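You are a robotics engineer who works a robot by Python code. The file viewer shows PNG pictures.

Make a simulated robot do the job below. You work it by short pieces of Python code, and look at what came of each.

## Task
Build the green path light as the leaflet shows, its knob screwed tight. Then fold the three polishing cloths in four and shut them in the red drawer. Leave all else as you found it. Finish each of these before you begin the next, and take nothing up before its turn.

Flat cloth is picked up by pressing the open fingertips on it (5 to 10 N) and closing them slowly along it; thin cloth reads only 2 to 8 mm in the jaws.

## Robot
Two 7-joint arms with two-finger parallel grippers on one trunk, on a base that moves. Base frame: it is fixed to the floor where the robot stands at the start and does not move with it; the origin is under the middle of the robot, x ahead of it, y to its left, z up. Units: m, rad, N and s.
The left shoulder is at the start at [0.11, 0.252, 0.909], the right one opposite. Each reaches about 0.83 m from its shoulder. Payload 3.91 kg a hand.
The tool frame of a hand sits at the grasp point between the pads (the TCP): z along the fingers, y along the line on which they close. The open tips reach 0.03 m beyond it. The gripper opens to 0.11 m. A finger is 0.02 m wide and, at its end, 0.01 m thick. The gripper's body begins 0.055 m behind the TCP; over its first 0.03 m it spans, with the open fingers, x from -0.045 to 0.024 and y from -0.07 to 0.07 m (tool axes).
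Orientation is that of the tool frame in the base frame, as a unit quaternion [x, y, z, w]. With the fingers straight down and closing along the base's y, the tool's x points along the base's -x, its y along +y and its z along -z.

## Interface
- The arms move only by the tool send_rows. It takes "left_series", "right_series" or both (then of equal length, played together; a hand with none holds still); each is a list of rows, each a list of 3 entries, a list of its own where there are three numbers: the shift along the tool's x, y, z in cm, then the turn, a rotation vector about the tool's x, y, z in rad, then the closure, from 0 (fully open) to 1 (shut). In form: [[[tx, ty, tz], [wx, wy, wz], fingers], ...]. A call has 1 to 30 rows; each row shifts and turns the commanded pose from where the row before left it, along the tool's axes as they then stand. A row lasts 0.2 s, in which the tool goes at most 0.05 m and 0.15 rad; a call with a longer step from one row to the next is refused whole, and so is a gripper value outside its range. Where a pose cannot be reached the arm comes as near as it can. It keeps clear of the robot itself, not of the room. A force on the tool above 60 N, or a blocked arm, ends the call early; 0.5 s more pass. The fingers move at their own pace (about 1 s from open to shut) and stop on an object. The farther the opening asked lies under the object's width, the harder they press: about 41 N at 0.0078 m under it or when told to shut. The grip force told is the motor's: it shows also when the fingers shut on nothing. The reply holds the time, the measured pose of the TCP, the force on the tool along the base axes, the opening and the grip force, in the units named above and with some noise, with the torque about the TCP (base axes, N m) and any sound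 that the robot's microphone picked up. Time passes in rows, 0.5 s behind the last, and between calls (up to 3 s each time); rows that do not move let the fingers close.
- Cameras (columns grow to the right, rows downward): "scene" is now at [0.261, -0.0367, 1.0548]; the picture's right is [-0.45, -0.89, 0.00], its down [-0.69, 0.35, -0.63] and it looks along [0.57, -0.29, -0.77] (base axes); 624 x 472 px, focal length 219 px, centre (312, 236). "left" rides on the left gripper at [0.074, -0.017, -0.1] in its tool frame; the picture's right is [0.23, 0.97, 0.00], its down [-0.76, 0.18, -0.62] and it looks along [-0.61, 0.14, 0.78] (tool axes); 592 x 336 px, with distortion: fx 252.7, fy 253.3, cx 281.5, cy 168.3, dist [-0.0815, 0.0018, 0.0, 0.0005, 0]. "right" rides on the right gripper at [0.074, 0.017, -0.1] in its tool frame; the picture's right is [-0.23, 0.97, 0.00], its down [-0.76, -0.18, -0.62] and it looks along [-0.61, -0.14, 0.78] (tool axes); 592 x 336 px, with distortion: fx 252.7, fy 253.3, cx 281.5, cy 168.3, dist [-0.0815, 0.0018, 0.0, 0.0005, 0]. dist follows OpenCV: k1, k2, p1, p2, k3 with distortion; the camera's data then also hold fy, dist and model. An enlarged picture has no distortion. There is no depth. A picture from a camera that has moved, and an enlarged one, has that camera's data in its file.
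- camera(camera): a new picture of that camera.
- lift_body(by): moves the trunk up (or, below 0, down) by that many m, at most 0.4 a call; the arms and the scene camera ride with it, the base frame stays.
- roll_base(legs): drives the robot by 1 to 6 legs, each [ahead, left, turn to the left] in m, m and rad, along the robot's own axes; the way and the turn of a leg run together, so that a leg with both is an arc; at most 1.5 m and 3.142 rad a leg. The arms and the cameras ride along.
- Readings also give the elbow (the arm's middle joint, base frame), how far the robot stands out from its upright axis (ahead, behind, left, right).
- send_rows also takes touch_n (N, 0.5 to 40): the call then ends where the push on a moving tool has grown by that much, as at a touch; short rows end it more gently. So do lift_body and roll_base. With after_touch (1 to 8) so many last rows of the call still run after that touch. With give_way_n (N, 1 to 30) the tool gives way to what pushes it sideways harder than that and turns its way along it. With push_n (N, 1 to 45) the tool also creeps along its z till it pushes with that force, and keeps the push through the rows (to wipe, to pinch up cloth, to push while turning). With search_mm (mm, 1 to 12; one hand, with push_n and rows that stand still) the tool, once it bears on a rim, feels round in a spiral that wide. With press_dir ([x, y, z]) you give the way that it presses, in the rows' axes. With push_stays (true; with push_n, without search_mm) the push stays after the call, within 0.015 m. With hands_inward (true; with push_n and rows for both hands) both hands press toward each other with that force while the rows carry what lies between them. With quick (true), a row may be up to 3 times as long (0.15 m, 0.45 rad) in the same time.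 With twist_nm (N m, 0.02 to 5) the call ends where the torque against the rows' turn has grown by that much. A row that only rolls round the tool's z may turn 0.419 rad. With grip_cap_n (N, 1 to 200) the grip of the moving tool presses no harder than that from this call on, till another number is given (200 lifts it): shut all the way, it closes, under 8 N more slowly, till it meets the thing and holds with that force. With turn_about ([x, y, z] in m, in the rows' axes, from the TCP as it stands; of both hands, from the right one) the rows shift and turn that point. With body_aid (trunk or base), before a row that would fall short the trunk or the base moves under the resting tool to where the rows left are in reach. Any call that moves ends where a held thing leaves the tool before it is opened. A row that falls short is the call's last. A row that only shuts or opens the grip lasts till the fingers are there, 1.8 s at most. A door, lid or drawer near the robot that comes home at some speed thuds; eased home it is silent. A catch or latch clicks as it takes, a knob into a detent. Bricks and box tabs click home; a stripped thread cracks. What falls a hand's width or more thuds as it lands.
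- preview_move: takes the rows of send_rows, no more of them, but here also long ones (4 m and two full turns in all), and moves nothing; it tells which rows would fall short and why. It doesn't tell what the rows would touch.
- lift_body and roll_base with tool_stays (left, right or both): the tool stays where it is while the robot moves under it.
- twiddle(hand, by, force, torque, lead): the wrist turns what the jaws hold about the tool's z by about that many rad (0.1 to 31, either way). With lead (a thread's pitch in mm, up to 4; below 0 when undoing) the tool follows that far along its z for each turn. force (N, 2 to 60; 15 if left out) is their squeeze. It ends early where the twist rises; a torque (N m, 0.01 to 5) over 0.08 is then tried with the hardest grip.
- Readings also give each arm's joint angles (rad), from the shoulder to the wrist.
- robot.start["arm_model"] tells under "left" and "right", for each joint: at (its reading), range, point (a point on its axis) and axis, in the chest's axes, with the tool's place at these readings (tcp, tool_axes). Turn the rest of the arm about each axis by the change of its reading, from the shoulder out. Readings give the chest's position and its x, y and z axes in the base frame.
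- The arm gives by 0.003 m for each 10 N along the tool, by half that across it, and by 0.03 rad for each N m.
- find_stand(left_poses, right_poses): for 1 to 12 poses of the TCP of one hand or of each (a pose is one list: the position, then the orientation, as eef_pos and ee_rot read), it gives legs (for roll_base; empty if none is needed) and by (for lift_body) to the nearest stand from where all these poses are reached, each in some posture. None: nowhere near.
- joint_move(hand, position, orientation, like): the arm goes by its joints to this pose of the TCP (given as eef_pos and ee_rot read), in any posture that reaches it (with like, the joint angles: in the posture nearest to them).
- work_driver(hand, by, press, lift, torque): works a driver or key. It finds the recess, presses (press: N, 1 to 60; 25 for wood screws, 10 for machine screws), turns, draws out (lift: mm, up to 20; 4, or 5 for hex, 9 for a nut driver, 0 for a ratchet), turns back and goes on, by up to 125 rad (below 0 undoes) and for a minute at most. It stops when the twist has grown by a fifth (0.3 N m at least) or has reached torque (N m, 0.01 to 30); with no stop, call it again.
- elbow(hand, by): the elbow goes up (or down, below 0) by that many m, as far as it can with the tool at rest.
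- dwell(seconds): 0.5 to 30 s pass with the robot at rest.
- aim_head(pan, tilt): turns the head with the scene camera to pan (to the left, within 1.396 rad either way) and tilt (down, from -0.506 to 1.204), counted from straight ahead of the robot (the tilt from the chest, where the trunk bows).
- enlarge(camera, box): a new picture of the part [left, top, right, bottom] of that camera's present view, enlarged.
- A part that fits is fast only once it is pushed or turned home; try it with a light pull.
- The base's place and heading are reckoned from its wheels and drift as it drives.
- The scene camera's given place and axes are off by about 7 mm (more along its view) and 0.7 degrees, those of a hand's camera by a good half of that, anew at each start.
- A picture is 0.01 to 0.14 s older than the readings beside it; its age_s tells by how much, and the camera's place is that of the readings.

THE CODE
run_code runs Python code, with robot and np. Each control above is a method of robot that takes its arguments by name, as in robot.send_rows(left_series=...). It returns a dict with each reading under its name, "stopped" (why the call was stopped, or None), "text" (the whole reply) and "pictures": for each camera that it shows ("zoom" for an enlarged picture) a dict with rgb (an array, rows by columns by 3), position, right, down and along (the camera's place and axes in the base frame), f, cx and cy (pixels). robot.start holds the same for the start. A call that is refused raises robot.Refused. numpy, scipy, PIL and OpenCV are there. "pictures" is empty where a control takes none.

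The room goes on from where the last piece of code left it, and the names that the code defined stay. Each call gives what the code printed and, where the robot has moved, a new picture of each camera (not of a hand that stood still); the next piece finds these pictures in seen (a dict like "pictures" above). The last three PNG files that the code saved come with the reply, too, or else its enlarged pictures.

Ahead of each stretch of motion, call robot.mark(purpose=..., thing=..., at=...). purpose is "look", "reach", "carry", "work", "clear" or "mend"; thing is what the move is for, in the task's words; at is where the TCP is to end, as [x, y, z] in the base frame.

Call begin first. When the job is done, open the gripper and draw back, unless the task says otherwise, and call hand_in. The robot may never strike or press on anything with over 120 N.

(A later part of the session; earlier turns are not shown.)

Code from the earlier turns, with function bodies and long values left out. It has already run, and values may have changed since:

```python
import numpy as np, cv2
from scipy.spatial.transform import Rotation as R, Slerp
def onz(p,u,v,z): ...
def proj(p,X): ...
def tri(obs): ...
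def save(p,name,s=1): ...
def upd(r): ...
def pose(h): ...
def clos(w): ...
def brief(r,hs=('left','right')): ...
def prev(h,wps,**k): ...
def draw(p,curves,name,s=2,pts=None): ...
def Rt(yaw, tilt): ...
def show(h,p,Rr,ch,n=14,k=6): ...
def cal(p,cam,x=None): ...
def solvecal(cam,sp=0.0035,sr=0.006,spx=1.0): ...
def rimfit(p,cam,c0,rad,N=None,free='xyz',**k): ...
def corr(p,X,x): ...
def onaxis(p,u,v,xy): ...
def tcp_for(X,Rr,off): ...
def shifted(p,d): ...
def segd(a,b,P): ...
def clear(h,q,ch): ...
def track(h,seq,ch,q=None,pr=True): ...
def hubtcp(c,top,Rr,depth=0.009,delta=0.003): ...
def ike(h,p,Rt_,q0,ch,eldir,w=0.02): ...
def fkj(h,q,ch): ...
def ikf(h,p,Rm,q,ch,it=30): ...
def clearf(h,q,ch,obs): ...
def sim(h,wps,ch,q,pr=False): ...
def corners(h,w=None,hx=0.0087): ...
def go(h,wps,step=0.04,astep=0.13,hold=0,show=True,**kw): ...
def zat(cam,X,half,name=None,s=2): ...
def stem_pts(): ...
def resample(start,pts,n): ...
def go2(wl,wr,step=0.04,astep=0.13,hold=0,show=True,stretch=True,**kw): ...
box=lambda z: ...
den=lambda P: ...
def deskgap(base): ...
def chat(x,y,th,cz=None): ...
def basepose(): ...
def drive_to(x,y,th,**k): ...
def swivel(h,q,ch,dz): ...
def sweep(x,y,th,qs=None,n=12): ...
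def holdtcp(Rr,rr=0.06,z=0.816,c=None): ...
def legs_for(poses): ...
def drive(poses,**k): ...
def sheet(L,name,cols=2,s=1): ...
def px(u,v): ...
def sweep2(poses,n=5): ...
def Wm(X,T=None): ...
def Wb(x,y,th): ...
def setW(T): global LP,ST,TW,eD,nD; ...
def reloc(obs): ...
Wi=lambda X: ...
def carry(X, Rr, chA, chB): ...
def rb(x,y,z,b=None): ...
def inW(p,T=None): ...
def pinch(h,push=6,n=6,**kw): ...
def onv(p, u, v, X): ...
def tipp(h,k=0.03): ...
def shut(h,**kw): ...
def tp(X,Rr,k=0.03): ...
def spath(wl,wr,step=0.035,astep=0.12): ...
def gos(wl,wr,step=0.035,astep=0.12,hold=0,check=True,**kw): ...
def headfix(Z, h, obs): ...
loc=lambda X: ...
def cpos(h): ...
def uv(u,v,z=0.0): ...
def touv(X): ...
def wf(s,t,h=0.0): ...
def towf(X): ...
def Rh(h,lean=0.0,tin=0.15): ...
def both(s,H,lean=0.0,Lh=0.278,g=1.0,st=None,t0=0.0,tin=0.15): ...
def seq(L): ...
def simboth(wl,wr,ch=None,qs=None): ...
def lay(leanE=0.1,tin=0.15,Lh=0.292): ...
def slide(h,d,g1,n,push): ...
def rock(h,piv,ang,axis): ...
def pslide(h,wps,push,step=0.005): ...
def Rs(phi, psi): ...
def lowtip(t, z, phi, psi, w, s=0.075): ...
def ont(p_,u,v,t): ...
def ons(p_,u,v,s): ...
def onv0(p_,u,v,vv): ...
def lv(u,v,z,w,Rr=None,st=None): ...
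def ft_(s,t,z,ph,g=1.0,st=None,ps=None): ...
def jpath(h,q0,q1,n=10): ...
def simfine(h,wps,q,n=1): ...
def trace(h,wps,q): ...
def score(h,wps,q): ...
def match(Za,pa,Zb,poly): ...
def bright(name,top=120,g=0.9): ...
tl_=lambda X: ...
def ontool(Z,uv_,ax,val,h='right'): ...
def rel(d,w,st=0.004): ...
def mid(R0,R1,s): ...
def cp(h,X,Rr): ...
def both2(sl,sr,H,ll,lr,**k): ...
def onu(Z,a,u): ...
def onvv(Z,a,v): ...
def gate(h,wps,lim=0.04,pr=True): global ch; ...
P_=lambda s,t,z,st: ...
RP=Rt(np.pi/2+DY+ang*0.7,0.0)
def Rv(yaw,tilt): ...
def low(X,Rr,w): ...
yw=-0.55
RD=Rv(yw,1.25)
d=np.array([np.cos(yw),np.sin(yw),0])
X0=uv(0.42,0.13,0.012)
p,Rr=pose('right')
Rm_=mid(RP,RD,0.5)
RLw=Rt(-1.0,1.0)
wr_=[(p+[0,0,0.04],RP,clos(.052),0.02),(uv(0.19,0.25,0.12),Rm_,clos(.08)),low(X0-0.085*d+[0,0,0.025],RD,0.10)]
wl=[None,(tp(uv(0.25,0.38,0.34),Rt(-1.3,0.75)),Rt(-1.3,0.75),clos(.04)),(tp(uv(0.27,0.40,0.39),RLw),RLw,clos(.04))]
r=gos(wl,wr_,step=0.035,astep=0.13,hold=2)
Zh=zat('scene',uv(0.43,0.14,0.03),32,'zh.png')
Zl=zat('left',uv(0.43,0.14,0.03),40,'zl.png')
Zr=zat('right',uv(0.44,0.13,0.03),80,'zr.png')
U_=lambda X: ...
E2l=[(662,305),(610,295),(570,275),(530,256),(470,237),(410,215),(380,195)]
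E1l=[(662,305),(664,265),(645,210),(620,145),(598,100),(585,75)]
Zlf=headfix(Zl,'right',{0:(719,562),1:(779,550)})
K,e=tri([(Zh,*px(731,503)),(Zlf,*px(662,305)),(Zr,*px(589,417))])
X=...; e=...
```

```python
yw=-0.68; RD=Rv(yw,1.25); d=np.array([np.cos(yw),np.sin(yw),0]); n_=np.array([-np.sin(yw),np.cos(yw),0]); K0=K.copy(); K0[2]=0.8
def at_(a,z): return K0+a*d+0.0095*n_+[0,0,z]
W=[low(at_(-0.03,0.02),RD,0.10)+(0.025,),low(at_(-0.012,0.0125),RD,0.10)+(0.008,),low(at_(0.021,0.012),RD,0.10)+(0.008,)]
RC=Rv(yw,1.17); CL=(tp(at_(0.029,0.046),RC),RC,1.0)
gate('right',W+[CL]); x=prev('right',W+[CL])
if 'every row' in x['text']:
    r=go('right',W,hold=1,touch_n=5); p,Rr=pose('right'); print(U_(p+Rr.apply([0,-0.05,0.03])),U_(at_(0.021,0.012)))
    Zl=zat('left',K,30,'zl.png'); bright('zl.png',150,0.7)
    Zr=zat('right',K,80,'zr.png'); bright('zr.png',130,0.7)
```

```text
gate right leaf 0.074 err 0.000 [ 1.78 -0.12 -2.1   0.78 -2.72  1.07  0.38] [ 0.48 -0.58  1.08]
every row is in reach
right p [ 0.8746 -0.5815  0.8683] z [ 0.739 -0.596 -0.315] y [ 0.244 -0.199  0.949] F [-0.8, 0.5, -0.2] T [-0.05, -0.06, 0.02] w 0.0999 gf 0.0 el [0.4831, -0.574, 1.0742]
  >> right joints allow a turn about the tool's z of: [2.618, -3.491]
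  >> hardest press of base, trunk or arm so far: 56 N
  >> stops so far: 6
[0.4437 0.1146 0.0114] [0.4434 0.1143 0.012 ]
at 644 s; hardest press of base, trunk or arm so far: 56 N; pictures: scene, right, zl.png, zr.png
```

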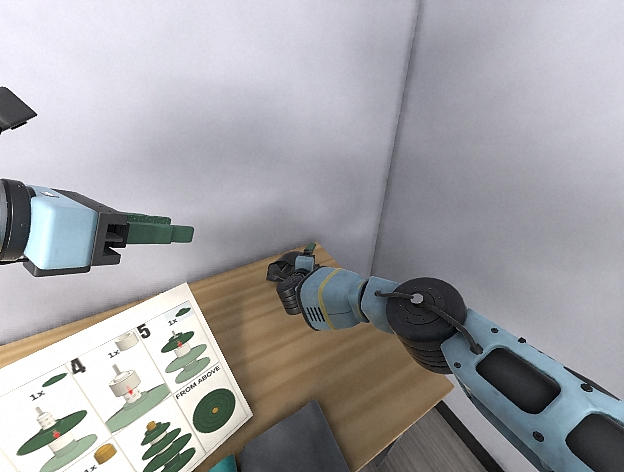

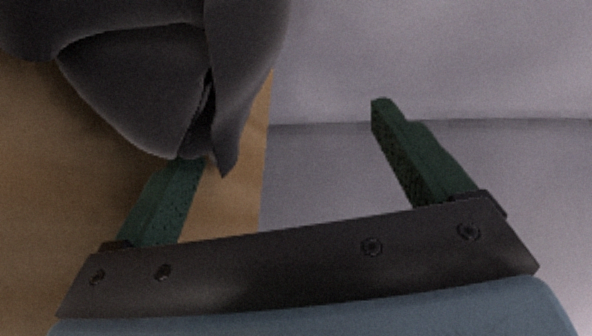

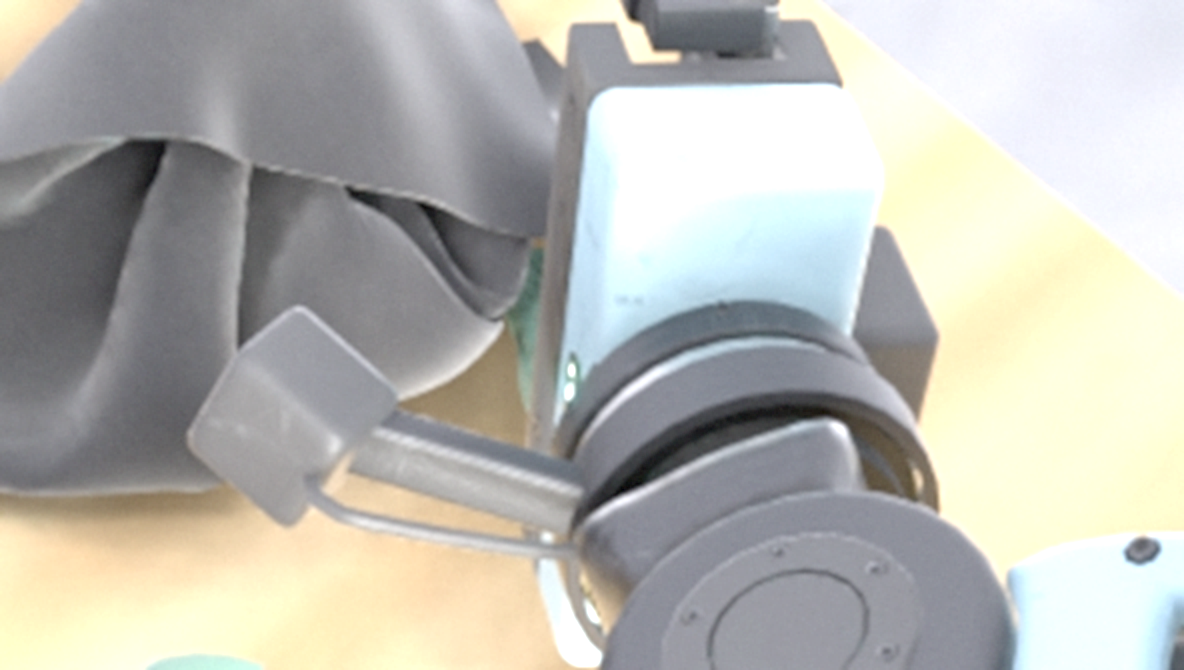

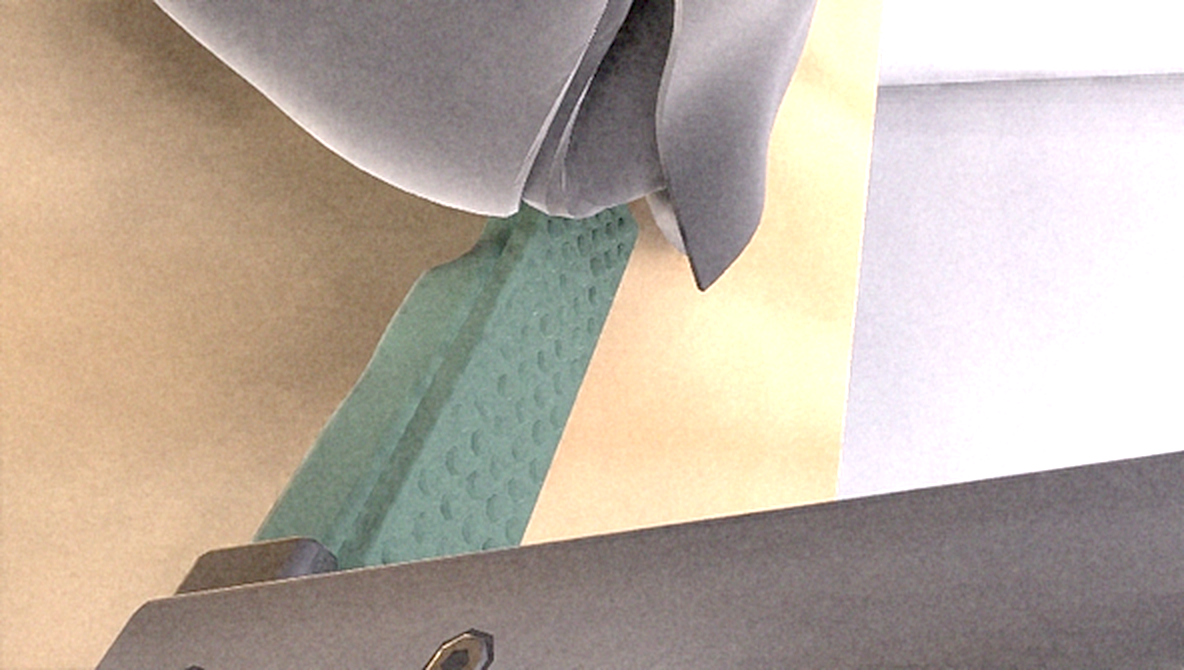

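```python
R1=Rv(yw,1.22); W=[low(at_(0.018,0.014)-0.005*n_,RD,0.094)+(0.003,),low(at_(0.020,0.028)-0.004*n_,R1,0.055)+(0.004,)]
gate('right',W); r=go('right',W,hold=2); p,Rr=pose('right'); print(U_(p+Rr.apply([0,-r['right_width']/2,0.03])))
Zl=zat('left',K,30,'zl.png'); bright('zl.png',150,0.7)
Zr=zat('right',K+[0,0,0.015],70,'zr.png'); bright('zr.png',130,0.7)
```

```text
gate right leaf 0.126 err 0.000 [ 1.78 -0.11 -2.12  0.82 -2.78  1.11  0.42] [ 0.48 -0.58  1.08]
right p [ 0.8661 -0.5808  0.8645] z [ 0.73  -0.589 -0.346] y [ 0.266 -0.222  0.938] F [-0.7, -0.5, 0.0] T [0.02, -0.06, 0.12] w 0.0549 gf 0.1 el [0.483, -0.5851, 1.0781]
  >> right joints allow a turn about the tool's z of: [2.618, -3.491]
  >> hardest press of base, trunk or arm so far: 56 N
  >> stops so far: 6
[0.4398 0.1117 0.0284]
at 645 s; hardest press of base, trunk or arm so far: 56 N; pictures: scene, right, zl.png, zr.png
```

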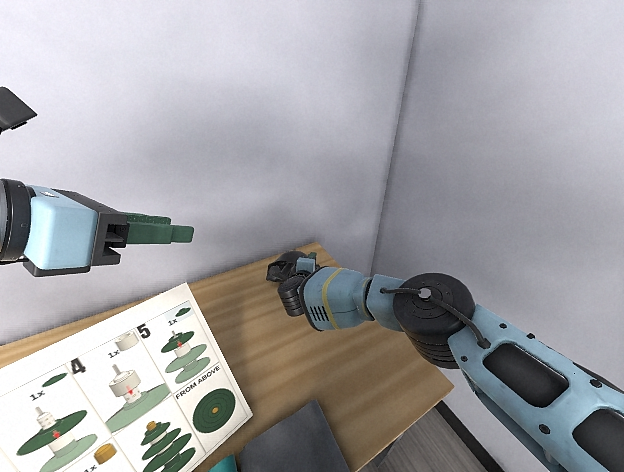

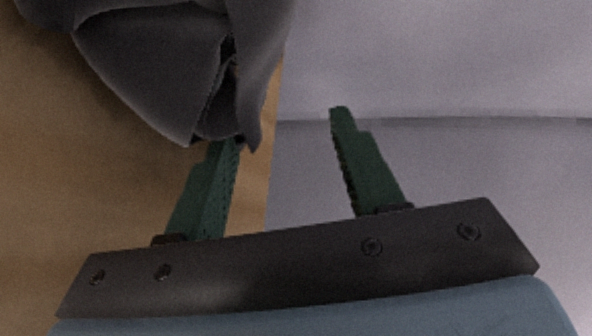

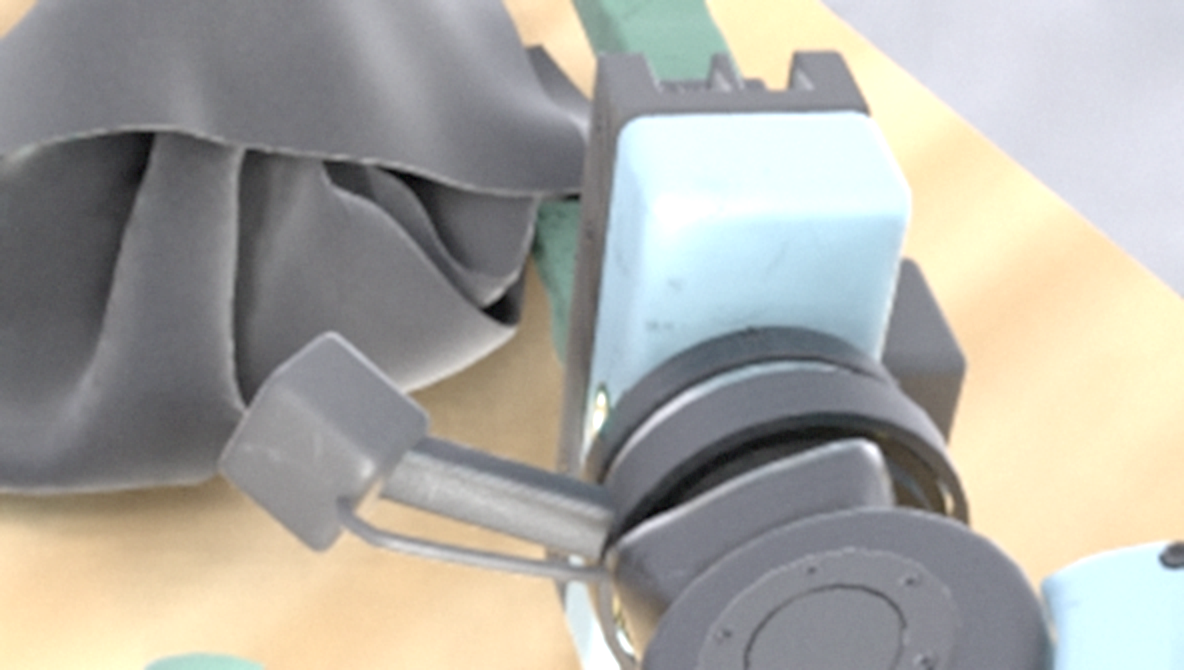

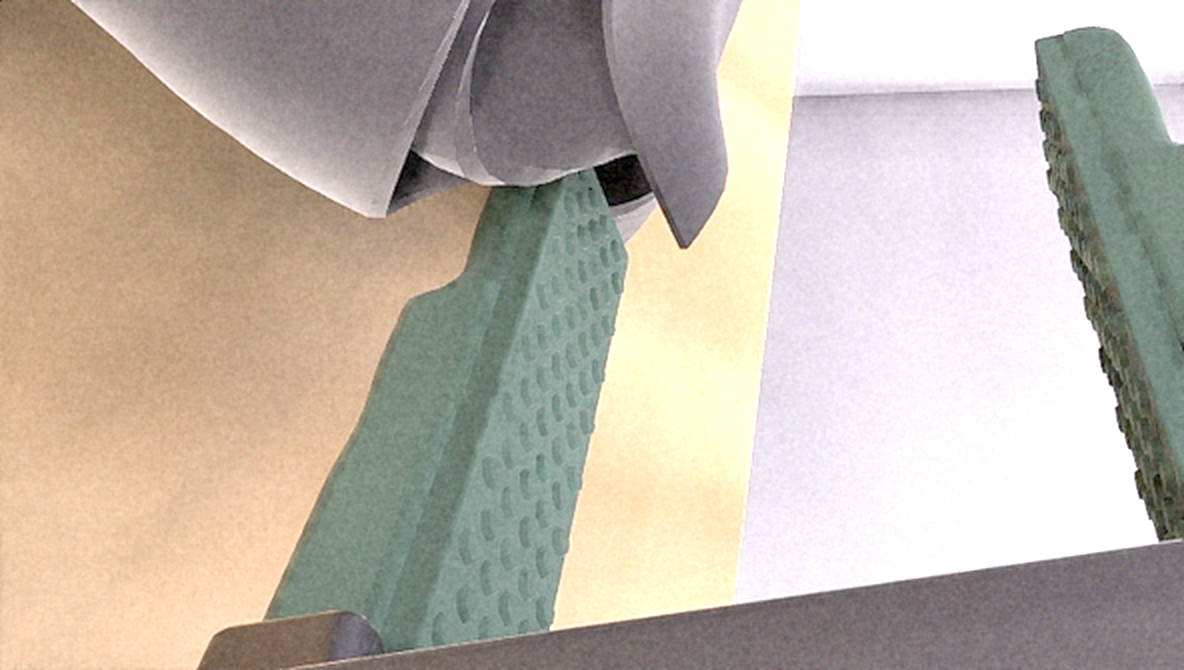

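```python
p,Rr=pose('right'); tl_=lambda X:Rr.inv().apply(X-p).round(4); print(proj(Zl,corners('right'))*2, r['right_width'])
Zlf=dict(Zl); Zlf['cy']=Zl['cy']-39/2*40/30
b=match(Zr,(685,246),Zlf,[(500,192),(540,195),(580,192),(660,186)]); print('corner',tl_(b[1]),b[0],b[2])
for a in ((660,205),(635,150),(612,80)): b=match(Zr,a,Zlf,[(380,162),(440,180),(500,192),(540,195),(580,192),(660,186)]); print('E2',tl_(b[1]),round(b[0],4),b[2].round())
for a in ((520,185),(570,175),(620,157)): b=match(Zr,a,Zlf,[(490,305),(520,270),(532,235),(538,200),(542,160)]); print('lobe',tl_(b[1]),round(b[0],4),b[2].round())
```

```text
[[526.9495 260.6628]
 [603.1836 257.9546]
 [547.7112  19.8971]
 [629.5822  18.8336]] 0.0549
corner [-0.0021 -0.0168  0.0192] 4.9240148114927085e-05 [591.0345 191.1724]
E2 [ 0.0023 -0.0189  0.0222] 0.0 [568. 193.]
E2 [ 0.0093 -0.0198  0.0235] 0.0 [534. 195.]
E2 [ 0.0174 -0.0201  0.0258] 0.0 [496. 191.]
lobe [ 0.0135 -0.0301  0.0134] 0.0 [522. 264.]
lobe [ 0.0101 -0.0267  0.0193] 0.0 [532. 234.]
lobe [ 0.0078 -0.0224  0.0254] 0.0 [538. 200.]
at 645 s; hardest press of base, trunk or arm so far: 56 N; pictures: none, as the robot has not moved
```

```python
W=[low(at_(0.015,0.022)-0.011*n_,R1,0.055)+(0.005,)]
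gate('right',W); r=go('right',W,hold=3); p,Rr=pose('right'); print(U_(p+Rr.apply([0,-r['right_width']/2,0.03])))
Zl=zat('left',K,30,'zl.png'); bright('zl.png',150,0.7)
Zr=zat('right',K+[0,0,0.01],70,'zr.png'); bright('zr.png',130,0.7)
```

```text
gate right leaf 0.124 err 0.000 [ 1.78 -0.08 -2.12  0.88 -2.79  1.13  0.45] [ 0.48 -0.59  1.08]
right p [ 0.8587 -0.5829  0.858 ] z [ 0.73  -0.59  -0.345] y [ 0.271 -0.214  0.938] F [-0.7, 0.3, -0.2] T [-0.04, -0.06, 0.04] w 0.0549 gf 0.0 el [0.481, -0.5909, 1.0769]
  >> right joints allow a turn about the tool's z of: [2.618, -3.665]
  >> hardest press of base, trunk or arm so far: 56 N
  >> stops so far: 6
[0.4322 0.1095 0.0219]
at 647 s; hardest press of base, trunk or arm so far: 56 N; pictures: scene, right, zl.png, zr.png
```

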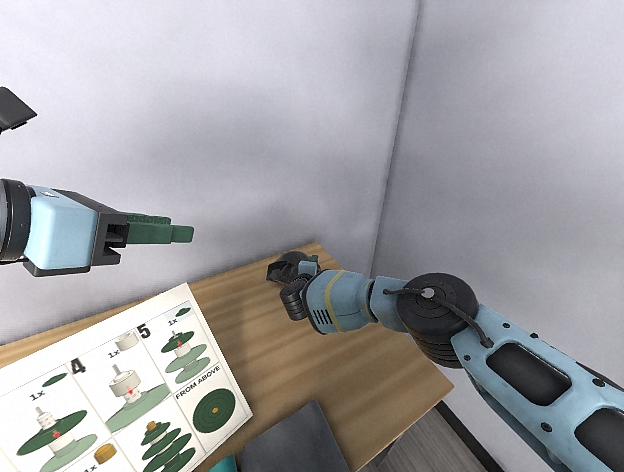

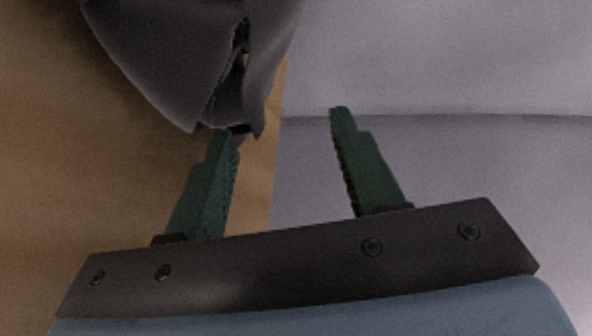

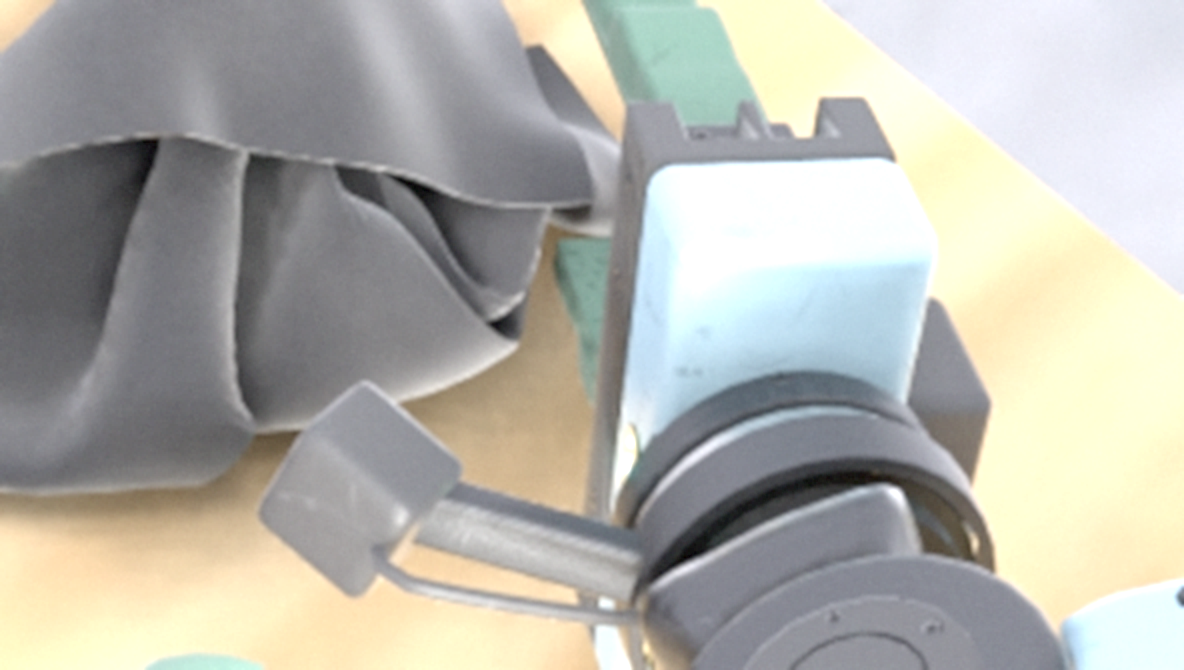

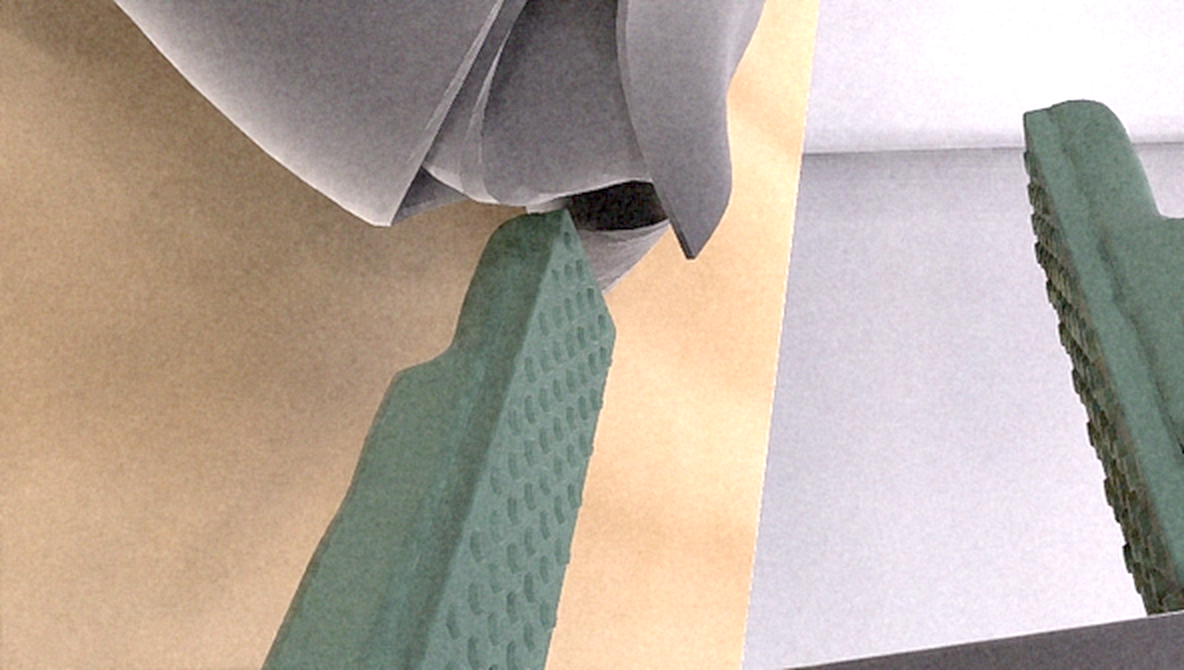

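```python
R2=Rv(yw-0.05,1.22)
W=[low(at_(0.022,0.029)-0.011*n_,R1,0.045)+(0.004,),low(at_(0.025,0.042)-0.009*n_,R2,0.025)+(0.005,),low(at_(0.038,0.045)-0.001*n_,R2,0.02)+(0.016,)]
gate('right',W); r=go('right',W,hold=3); p,Rr=pose('right'); print(U_(p+Rr.apply([0,-r['right_width']/2,0.03])))
Zl=zat('left',K+[0,0,0.015],30,'zl.png'); bright('zl.png',150,0.7)
Zr=zat('right',tipp('right'),70,'zr.png'); bright('zr.png',130,0.7)
```

```text
gate right leaf 0.123 err 0.000 [ 1.74 -0.18 -2.1   0.63 -2.74  1.06  0.37] [ 0.48 -0.56  1.07]
right p [ 0.8779 -0.5845  0.8643] z [ 0.701 -0.629 -0.337] y [ 0.252 -0.223  0.942] F [-0.9, -0.1, -0.1] T [-0.03, -0.07, 0.1] w 0.0198 gf 0.0 el [0.4829, -0.556, 1.0651]
  >> right joints allow a turn about the tool's z of: [2.618, -3.491]
  >> hardest press of base, trunk or arm so far: 56 N
  >> stops so far: 6
[0.4553 0.1027 0.0449]
at 648 s; hardest press of base, trunk or arm so far: 56 N; pictures: scene, right, zl.png, zr.png
```

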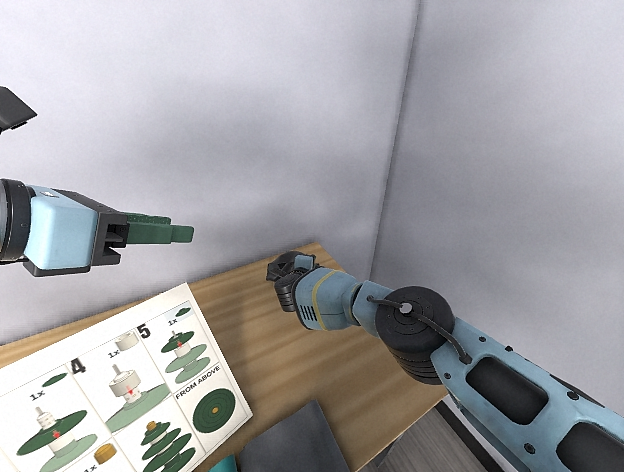

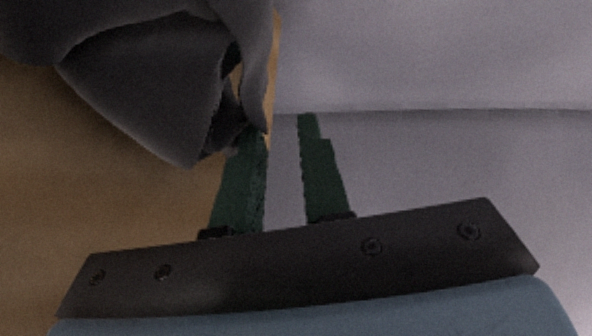

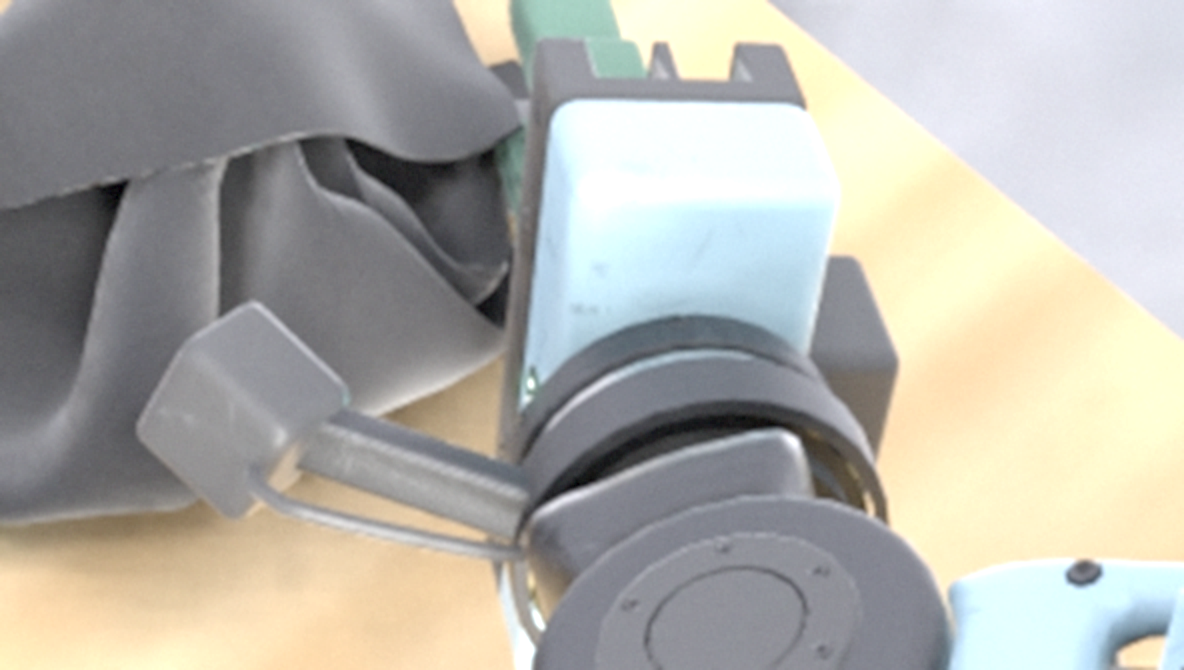

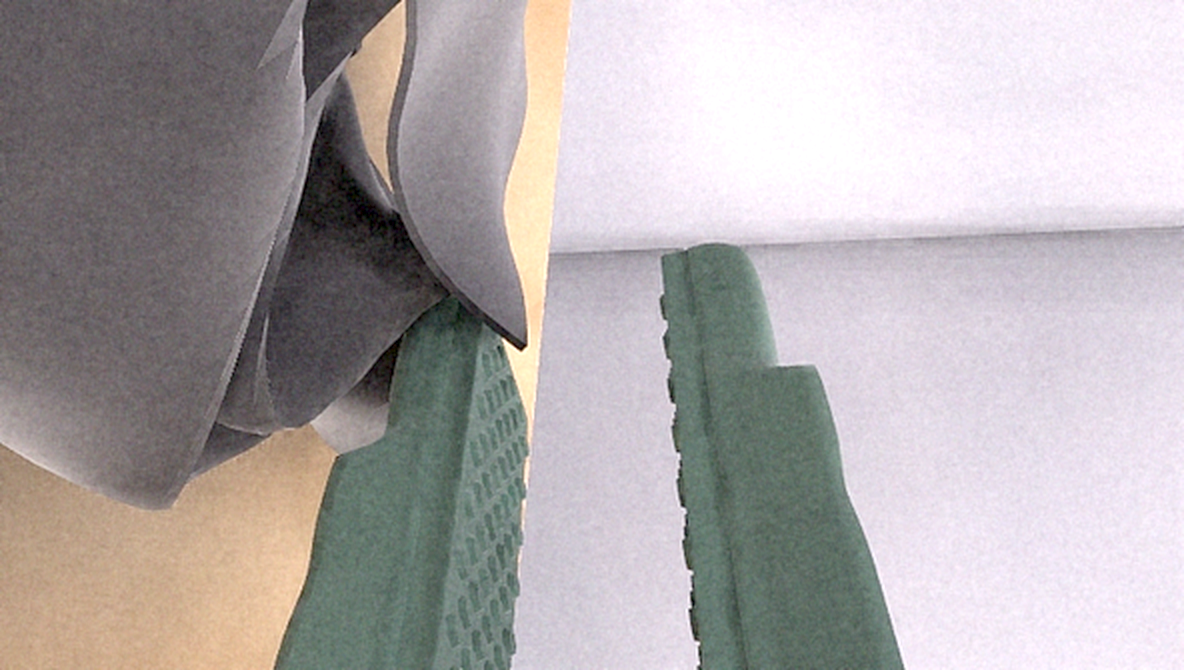

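```python
p,Rr=pose('right'); r=go('right',[(p+Rr.apply([0.003,-0.005,0.004]),Rr,clos(0.008),0.003)],show=False); r=shut('right')
Zr=zat('right',tipp('right'),60,'zr.png'); bright('zr.png',130,0.7)
p,Rr=pose('right'); robot.mark(purpose='carry',thing='dark polishing cloth',at=[0.66,-0.5,1.42])
W=[(p+[-0.015,0.01,0.045],Rr,1.0,0.015)]; gate('right',W); r=go('right',W,hold=1)
Zl=zat('left',tipp('right'),30,'zl.png'); bright('zl.png',150,0.7)
Zr2=zat('right',tipp('right'),60,'zr2.png'); bright('zr2.png',130,0.7)
```

```text
right p [ 0.882  -0.5835  0.8587] z [ 0.701 -0.629 -0.337] y [ 0.252 -0.223  0.942] F [-1.0, 0.2, 0.0] T [-0.01, -0.07, 0.07] w 0.0015 gf 41.3 el [0.482, -0.542, 1.0569]
  >> right joints allow a turn about the tool's z of: [2.618, -3.491]
  >> hardest press of base, trunk or arm so far: 56 N
  >> stops so far: 6
gate right leaf 0.114 err 0.000 [ 1.85 -0.11 -2.07  0.88 -2.72  1.21  0.38] [ 0.49 -0.58  1.1 ]
right p [ 0.8669 -0.5741  0.9035] z [ 0.701 -0.629 -0.337] y [ 0.252 -0.223  0.942] F [-0.5, 0.3, -0.3] T [-0.03, -0.09, 0.03] w 0.0015 gf 41.0 el [0.487, -0.5852, 1.1001]
  >> right joints allow a turn about the tool's z of: [2.618, -3.491]
  >> hardest press of base, trunk or arm so far: 56 N
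  >> stops so far: 6
at 651 s; hardest press of base, trunk or arm so far: 56 N; pictures: scene, right, zr.png, zl.png, zr2.png
```

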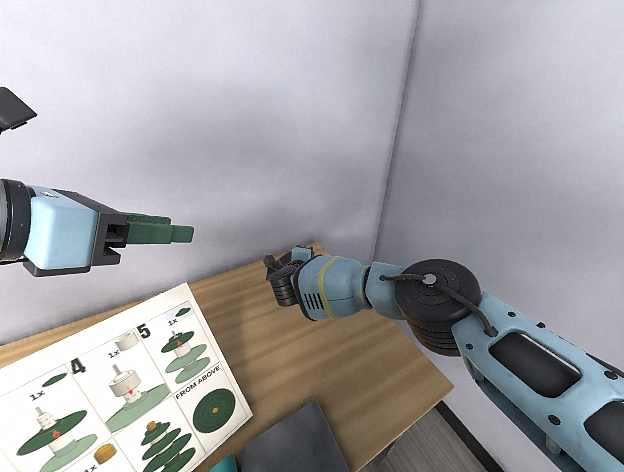

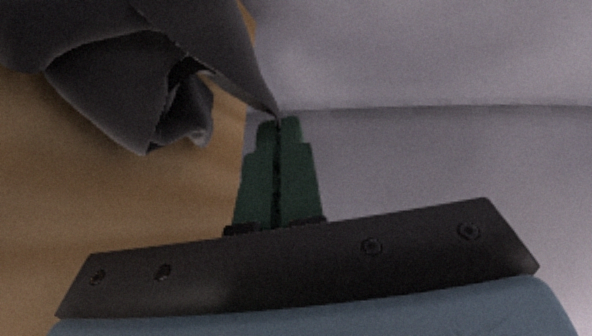

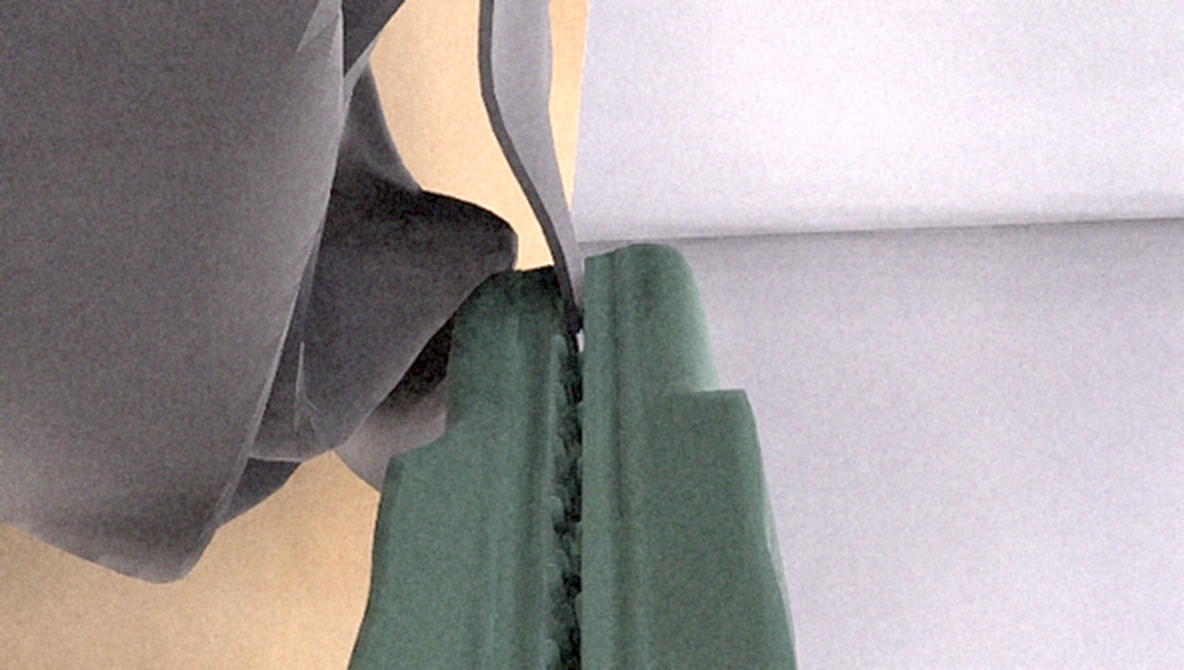

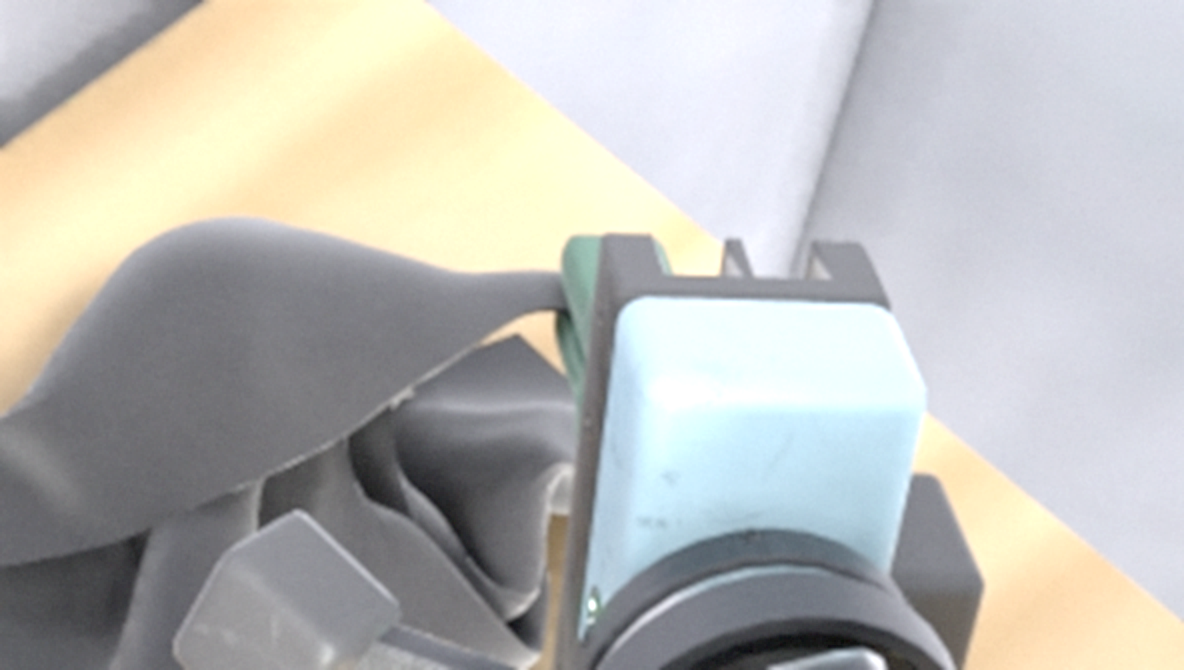

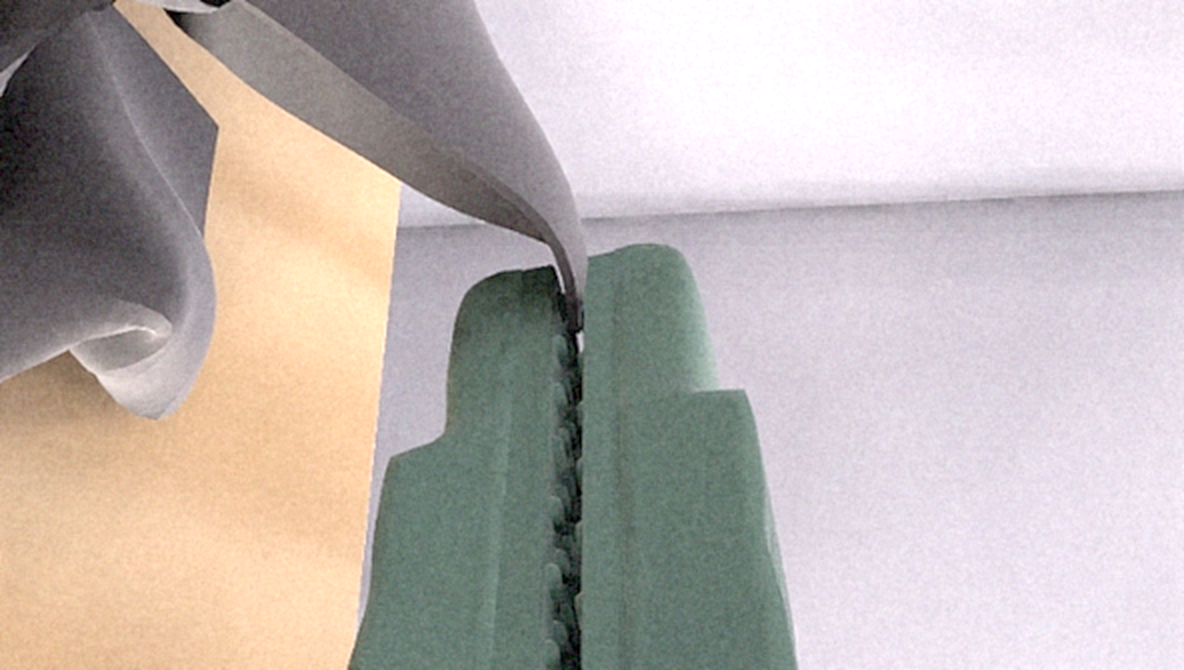

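```python
p,Rr=pose('right'); RA=Rv(-0.35,1.0); RB=Rv(0.0,0.75); RH=Rv(0.05,0.55)
W=[(tp([0.87,-0.57,1.02],RA),RA,1.0,0.018),(tp([0.80,-0.55,1.15],RB),RB,1.0,0.022),(tp([0.70,-0.52,1.28],RH),RH,1.0,0.025)]
gate('right',W); x=prev('right',W)
if 'every row' in x['text']:
    r=go('right',W,astep=0.08); print(r['right_joint angles'])
    if not r['bad'] and r['right_width']>0.001:
        r=upd(robot.lift_body(by=0.08)); brief(r); print(r['left_joint angles'],r['right_joint angles'],r['chest position'])
        r=upd(robot.dwell(seconds=2)); Zh=zat('scene',tipp('right')+[0,0,-0.2],100,'zh.png'); bright('zh.png',200,0.7)
        Zl=cal(robot.camera(camera='left')['pictures']['left'],'left'); save(Zl,'zl.png',2); bright('zl.png',200,0.7)
```

```text
gate right leaf 0.118 err 0.000 [ 2.68  0.39 -1.6   1.45 -1.3   1.43 -0.89] [ 0.36 -0.71  1.36]
every row is in reach
right p [ 0.6857 -0.5215  1.3066] z [ 0.521  0.03  -0.853] y [0.852 0.037 0.522] F [-0.4, -0.2, -0.3] T [0.03, -0.11, 0.01] w 0.0015 gf 40.7 el [0.3589, -0.7061, 1.362]
  >> right joints allow a turn about the tool's z of: [4.014, -2.094]
  >> hardest press of base, trunk or arm so far: 56 N
  >> stops so far: 6
[2.669, 0.391, -1.592, 1.44, -1.307, 1.438, -0.895]
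left p [ 0.6946 -0.2864  1.284 ] z [ 0.45  -0.712 -0.538] y [-0.844 -0.537  0.005] F [0.2, 0.9, -0.1] T [-0.09, -0.01, -0.08] w 0.0399 gf 0.2 el [0.6069, 0.125, 1.2479]
right p [ 0.6876 -0.5226  1.3837] z [ 0.519  0.028 -0.855] y [0.854 0.041 0.519] F [-0.3, -0.3, 0.0] T [0.05, -0.09, 0.02] w 0.0015 gf 40.8 el [0.3611, -0.682, 1.405]
  >> hardest press of base, trunk or arm so far: 56 N
  >> stops so far: 6
[1.66, 0.97, -0.981, 2.21, -1.883, 1.192, 0.653] [2.225, 0.318, -1.37, 1.276, -1.522, 1.566, -0.988] [0.2035, -0.2634, 1.2531]
at 661 s; hardest press of base, trunk or arm so far: 56 N; pictures: scene, right, left, zh.png, zl.png
```

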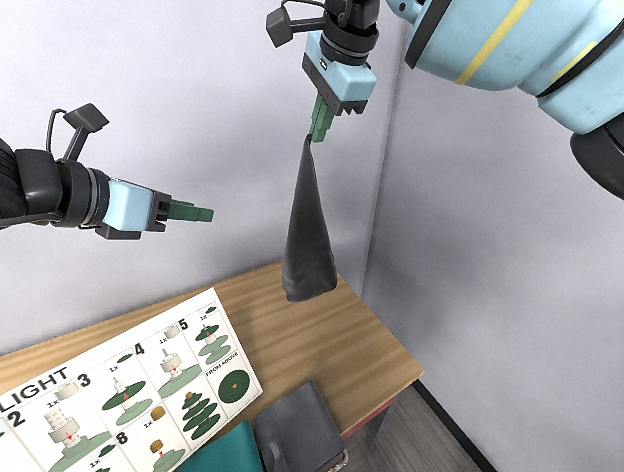

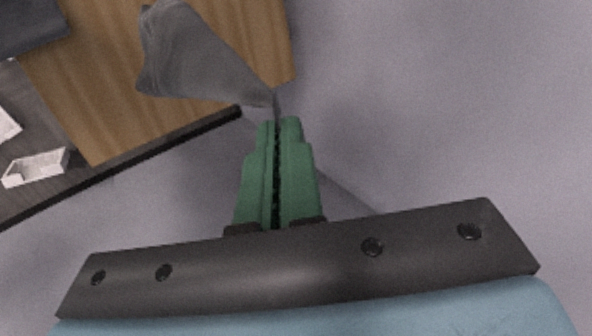

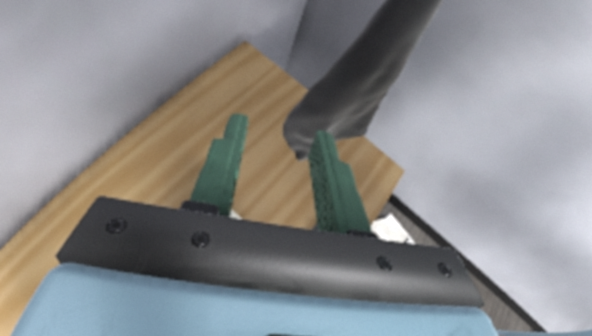

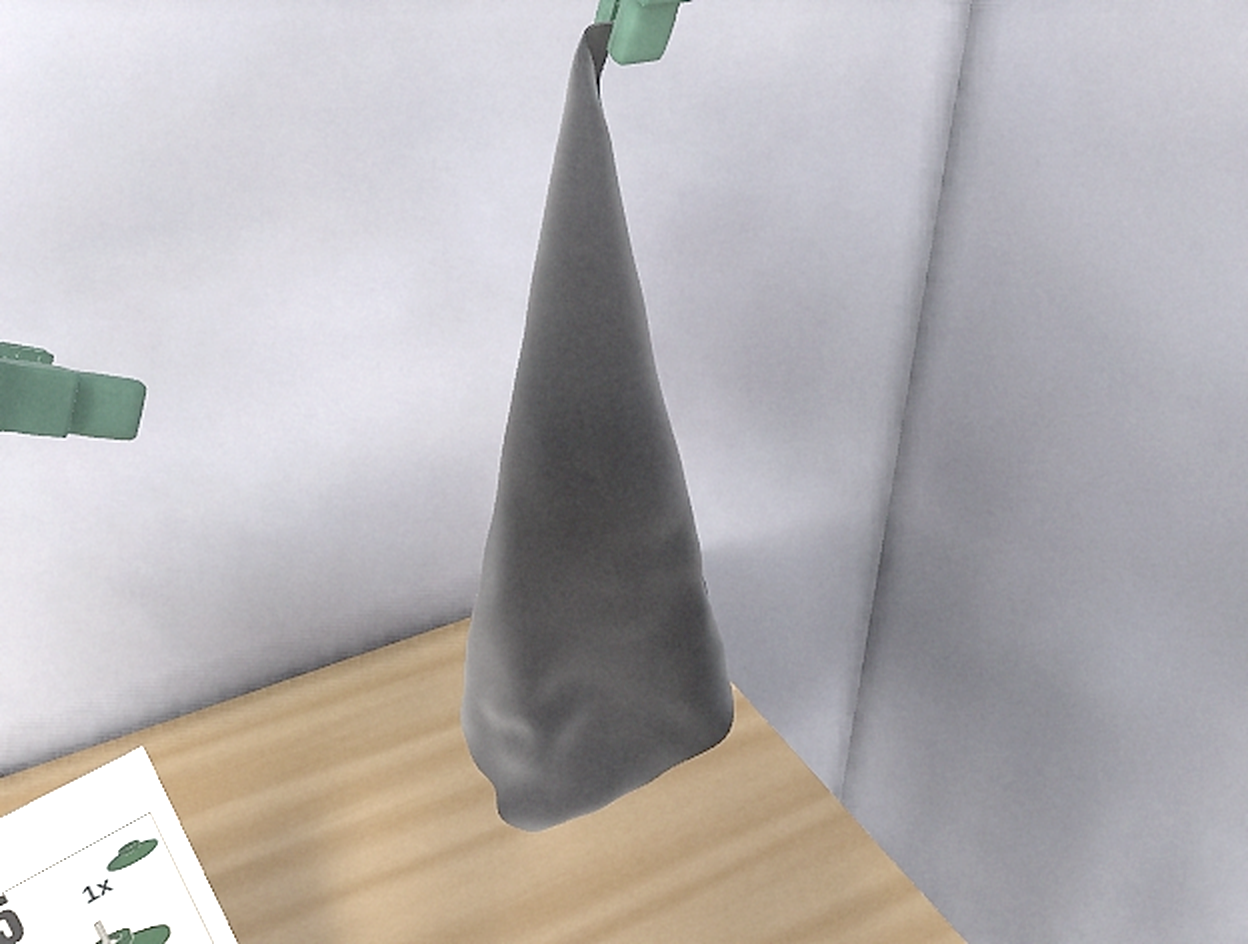

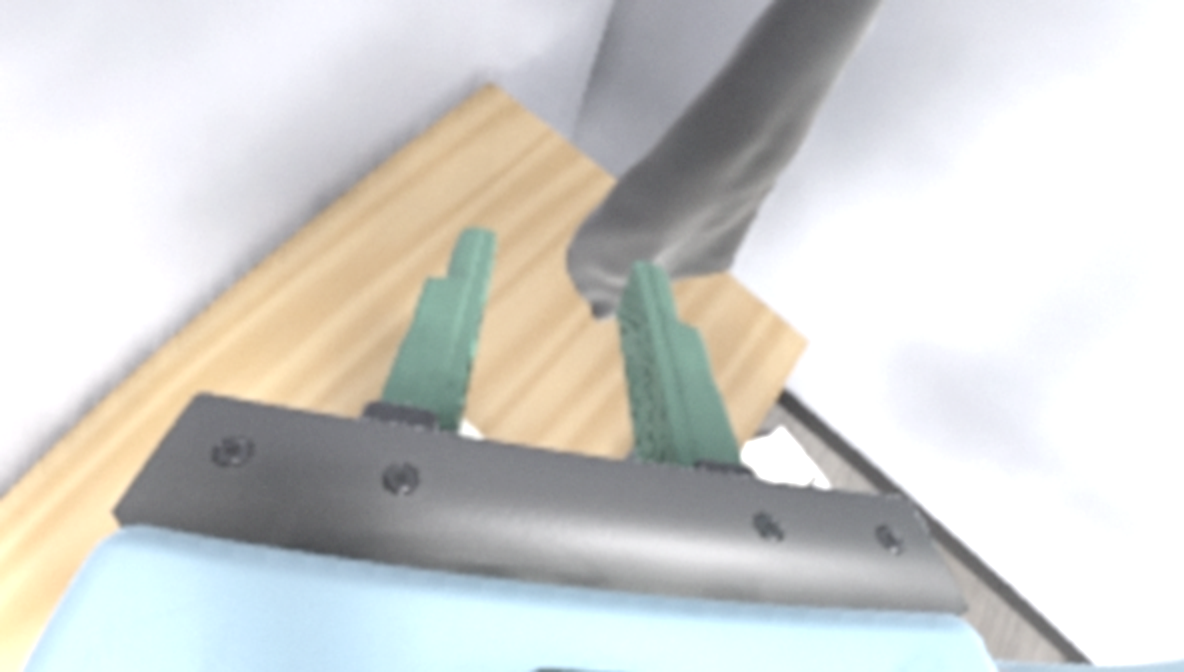

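```python
def Rl_(psi_,lean): return R.from_euler('y',-lean)*Rt(psi_,0)
p,Rr=pose('right'); T=np.array([0.68,-0.50,1.38])
W=[(tp(T,Rl_(0.4,0.45)),Rl_(0.4,0.45),1.0),(tp(T,Rl_(-0.9,0.4)),Rl_(-0.9,0.4),1.0)]
gate('right',W); x=prev('right',W)
robot.mark(purpose='carry',thing='dark polishing cloth',at=W[-1][0].tolist())
if 'every row' in x['text']:
    r=go('right',W,astep=0.11,hold=4); r=upd(robot.dwell(seconds=2))
    Zh=zat('scene',tipp('right')+[0,0,-0.22],85,'zh.png'); bright('zh.png',170,0.7)
    Zl=zat('left',tipp('right')+[0,0,-0.28],90,'zl.png'); bright('zl.png',170,0.7)
```

```text
gate right leaf 0.421 err 0.000 [ 2.34  0.21 -1.45  1.11 -1.36  1.69  1.49] [ 0.36 -0.64  1.44]
every row is in reach
right p [ 0.6679 -0.5     1.4083] z [ 0.389  0.003 -0.921] y [-0.722 -0.62  -0.307] F [-0.5, -0.5, -0.2] T [0.04, -0.08, 0.08] w 0.0015 gf 40.9 el [0.3648, -0.645, 1.4349]
  >> right joints allow a turn about the tool's z of: [1.571, -4.363]
  >> hardest press of base, trunk or arm so far: 56 N
  >> stops so far: 6
at 671 s; hardest press of base, trunk or arm so far: 56 N; pictures: scene, right, zh.png, zl.png
```

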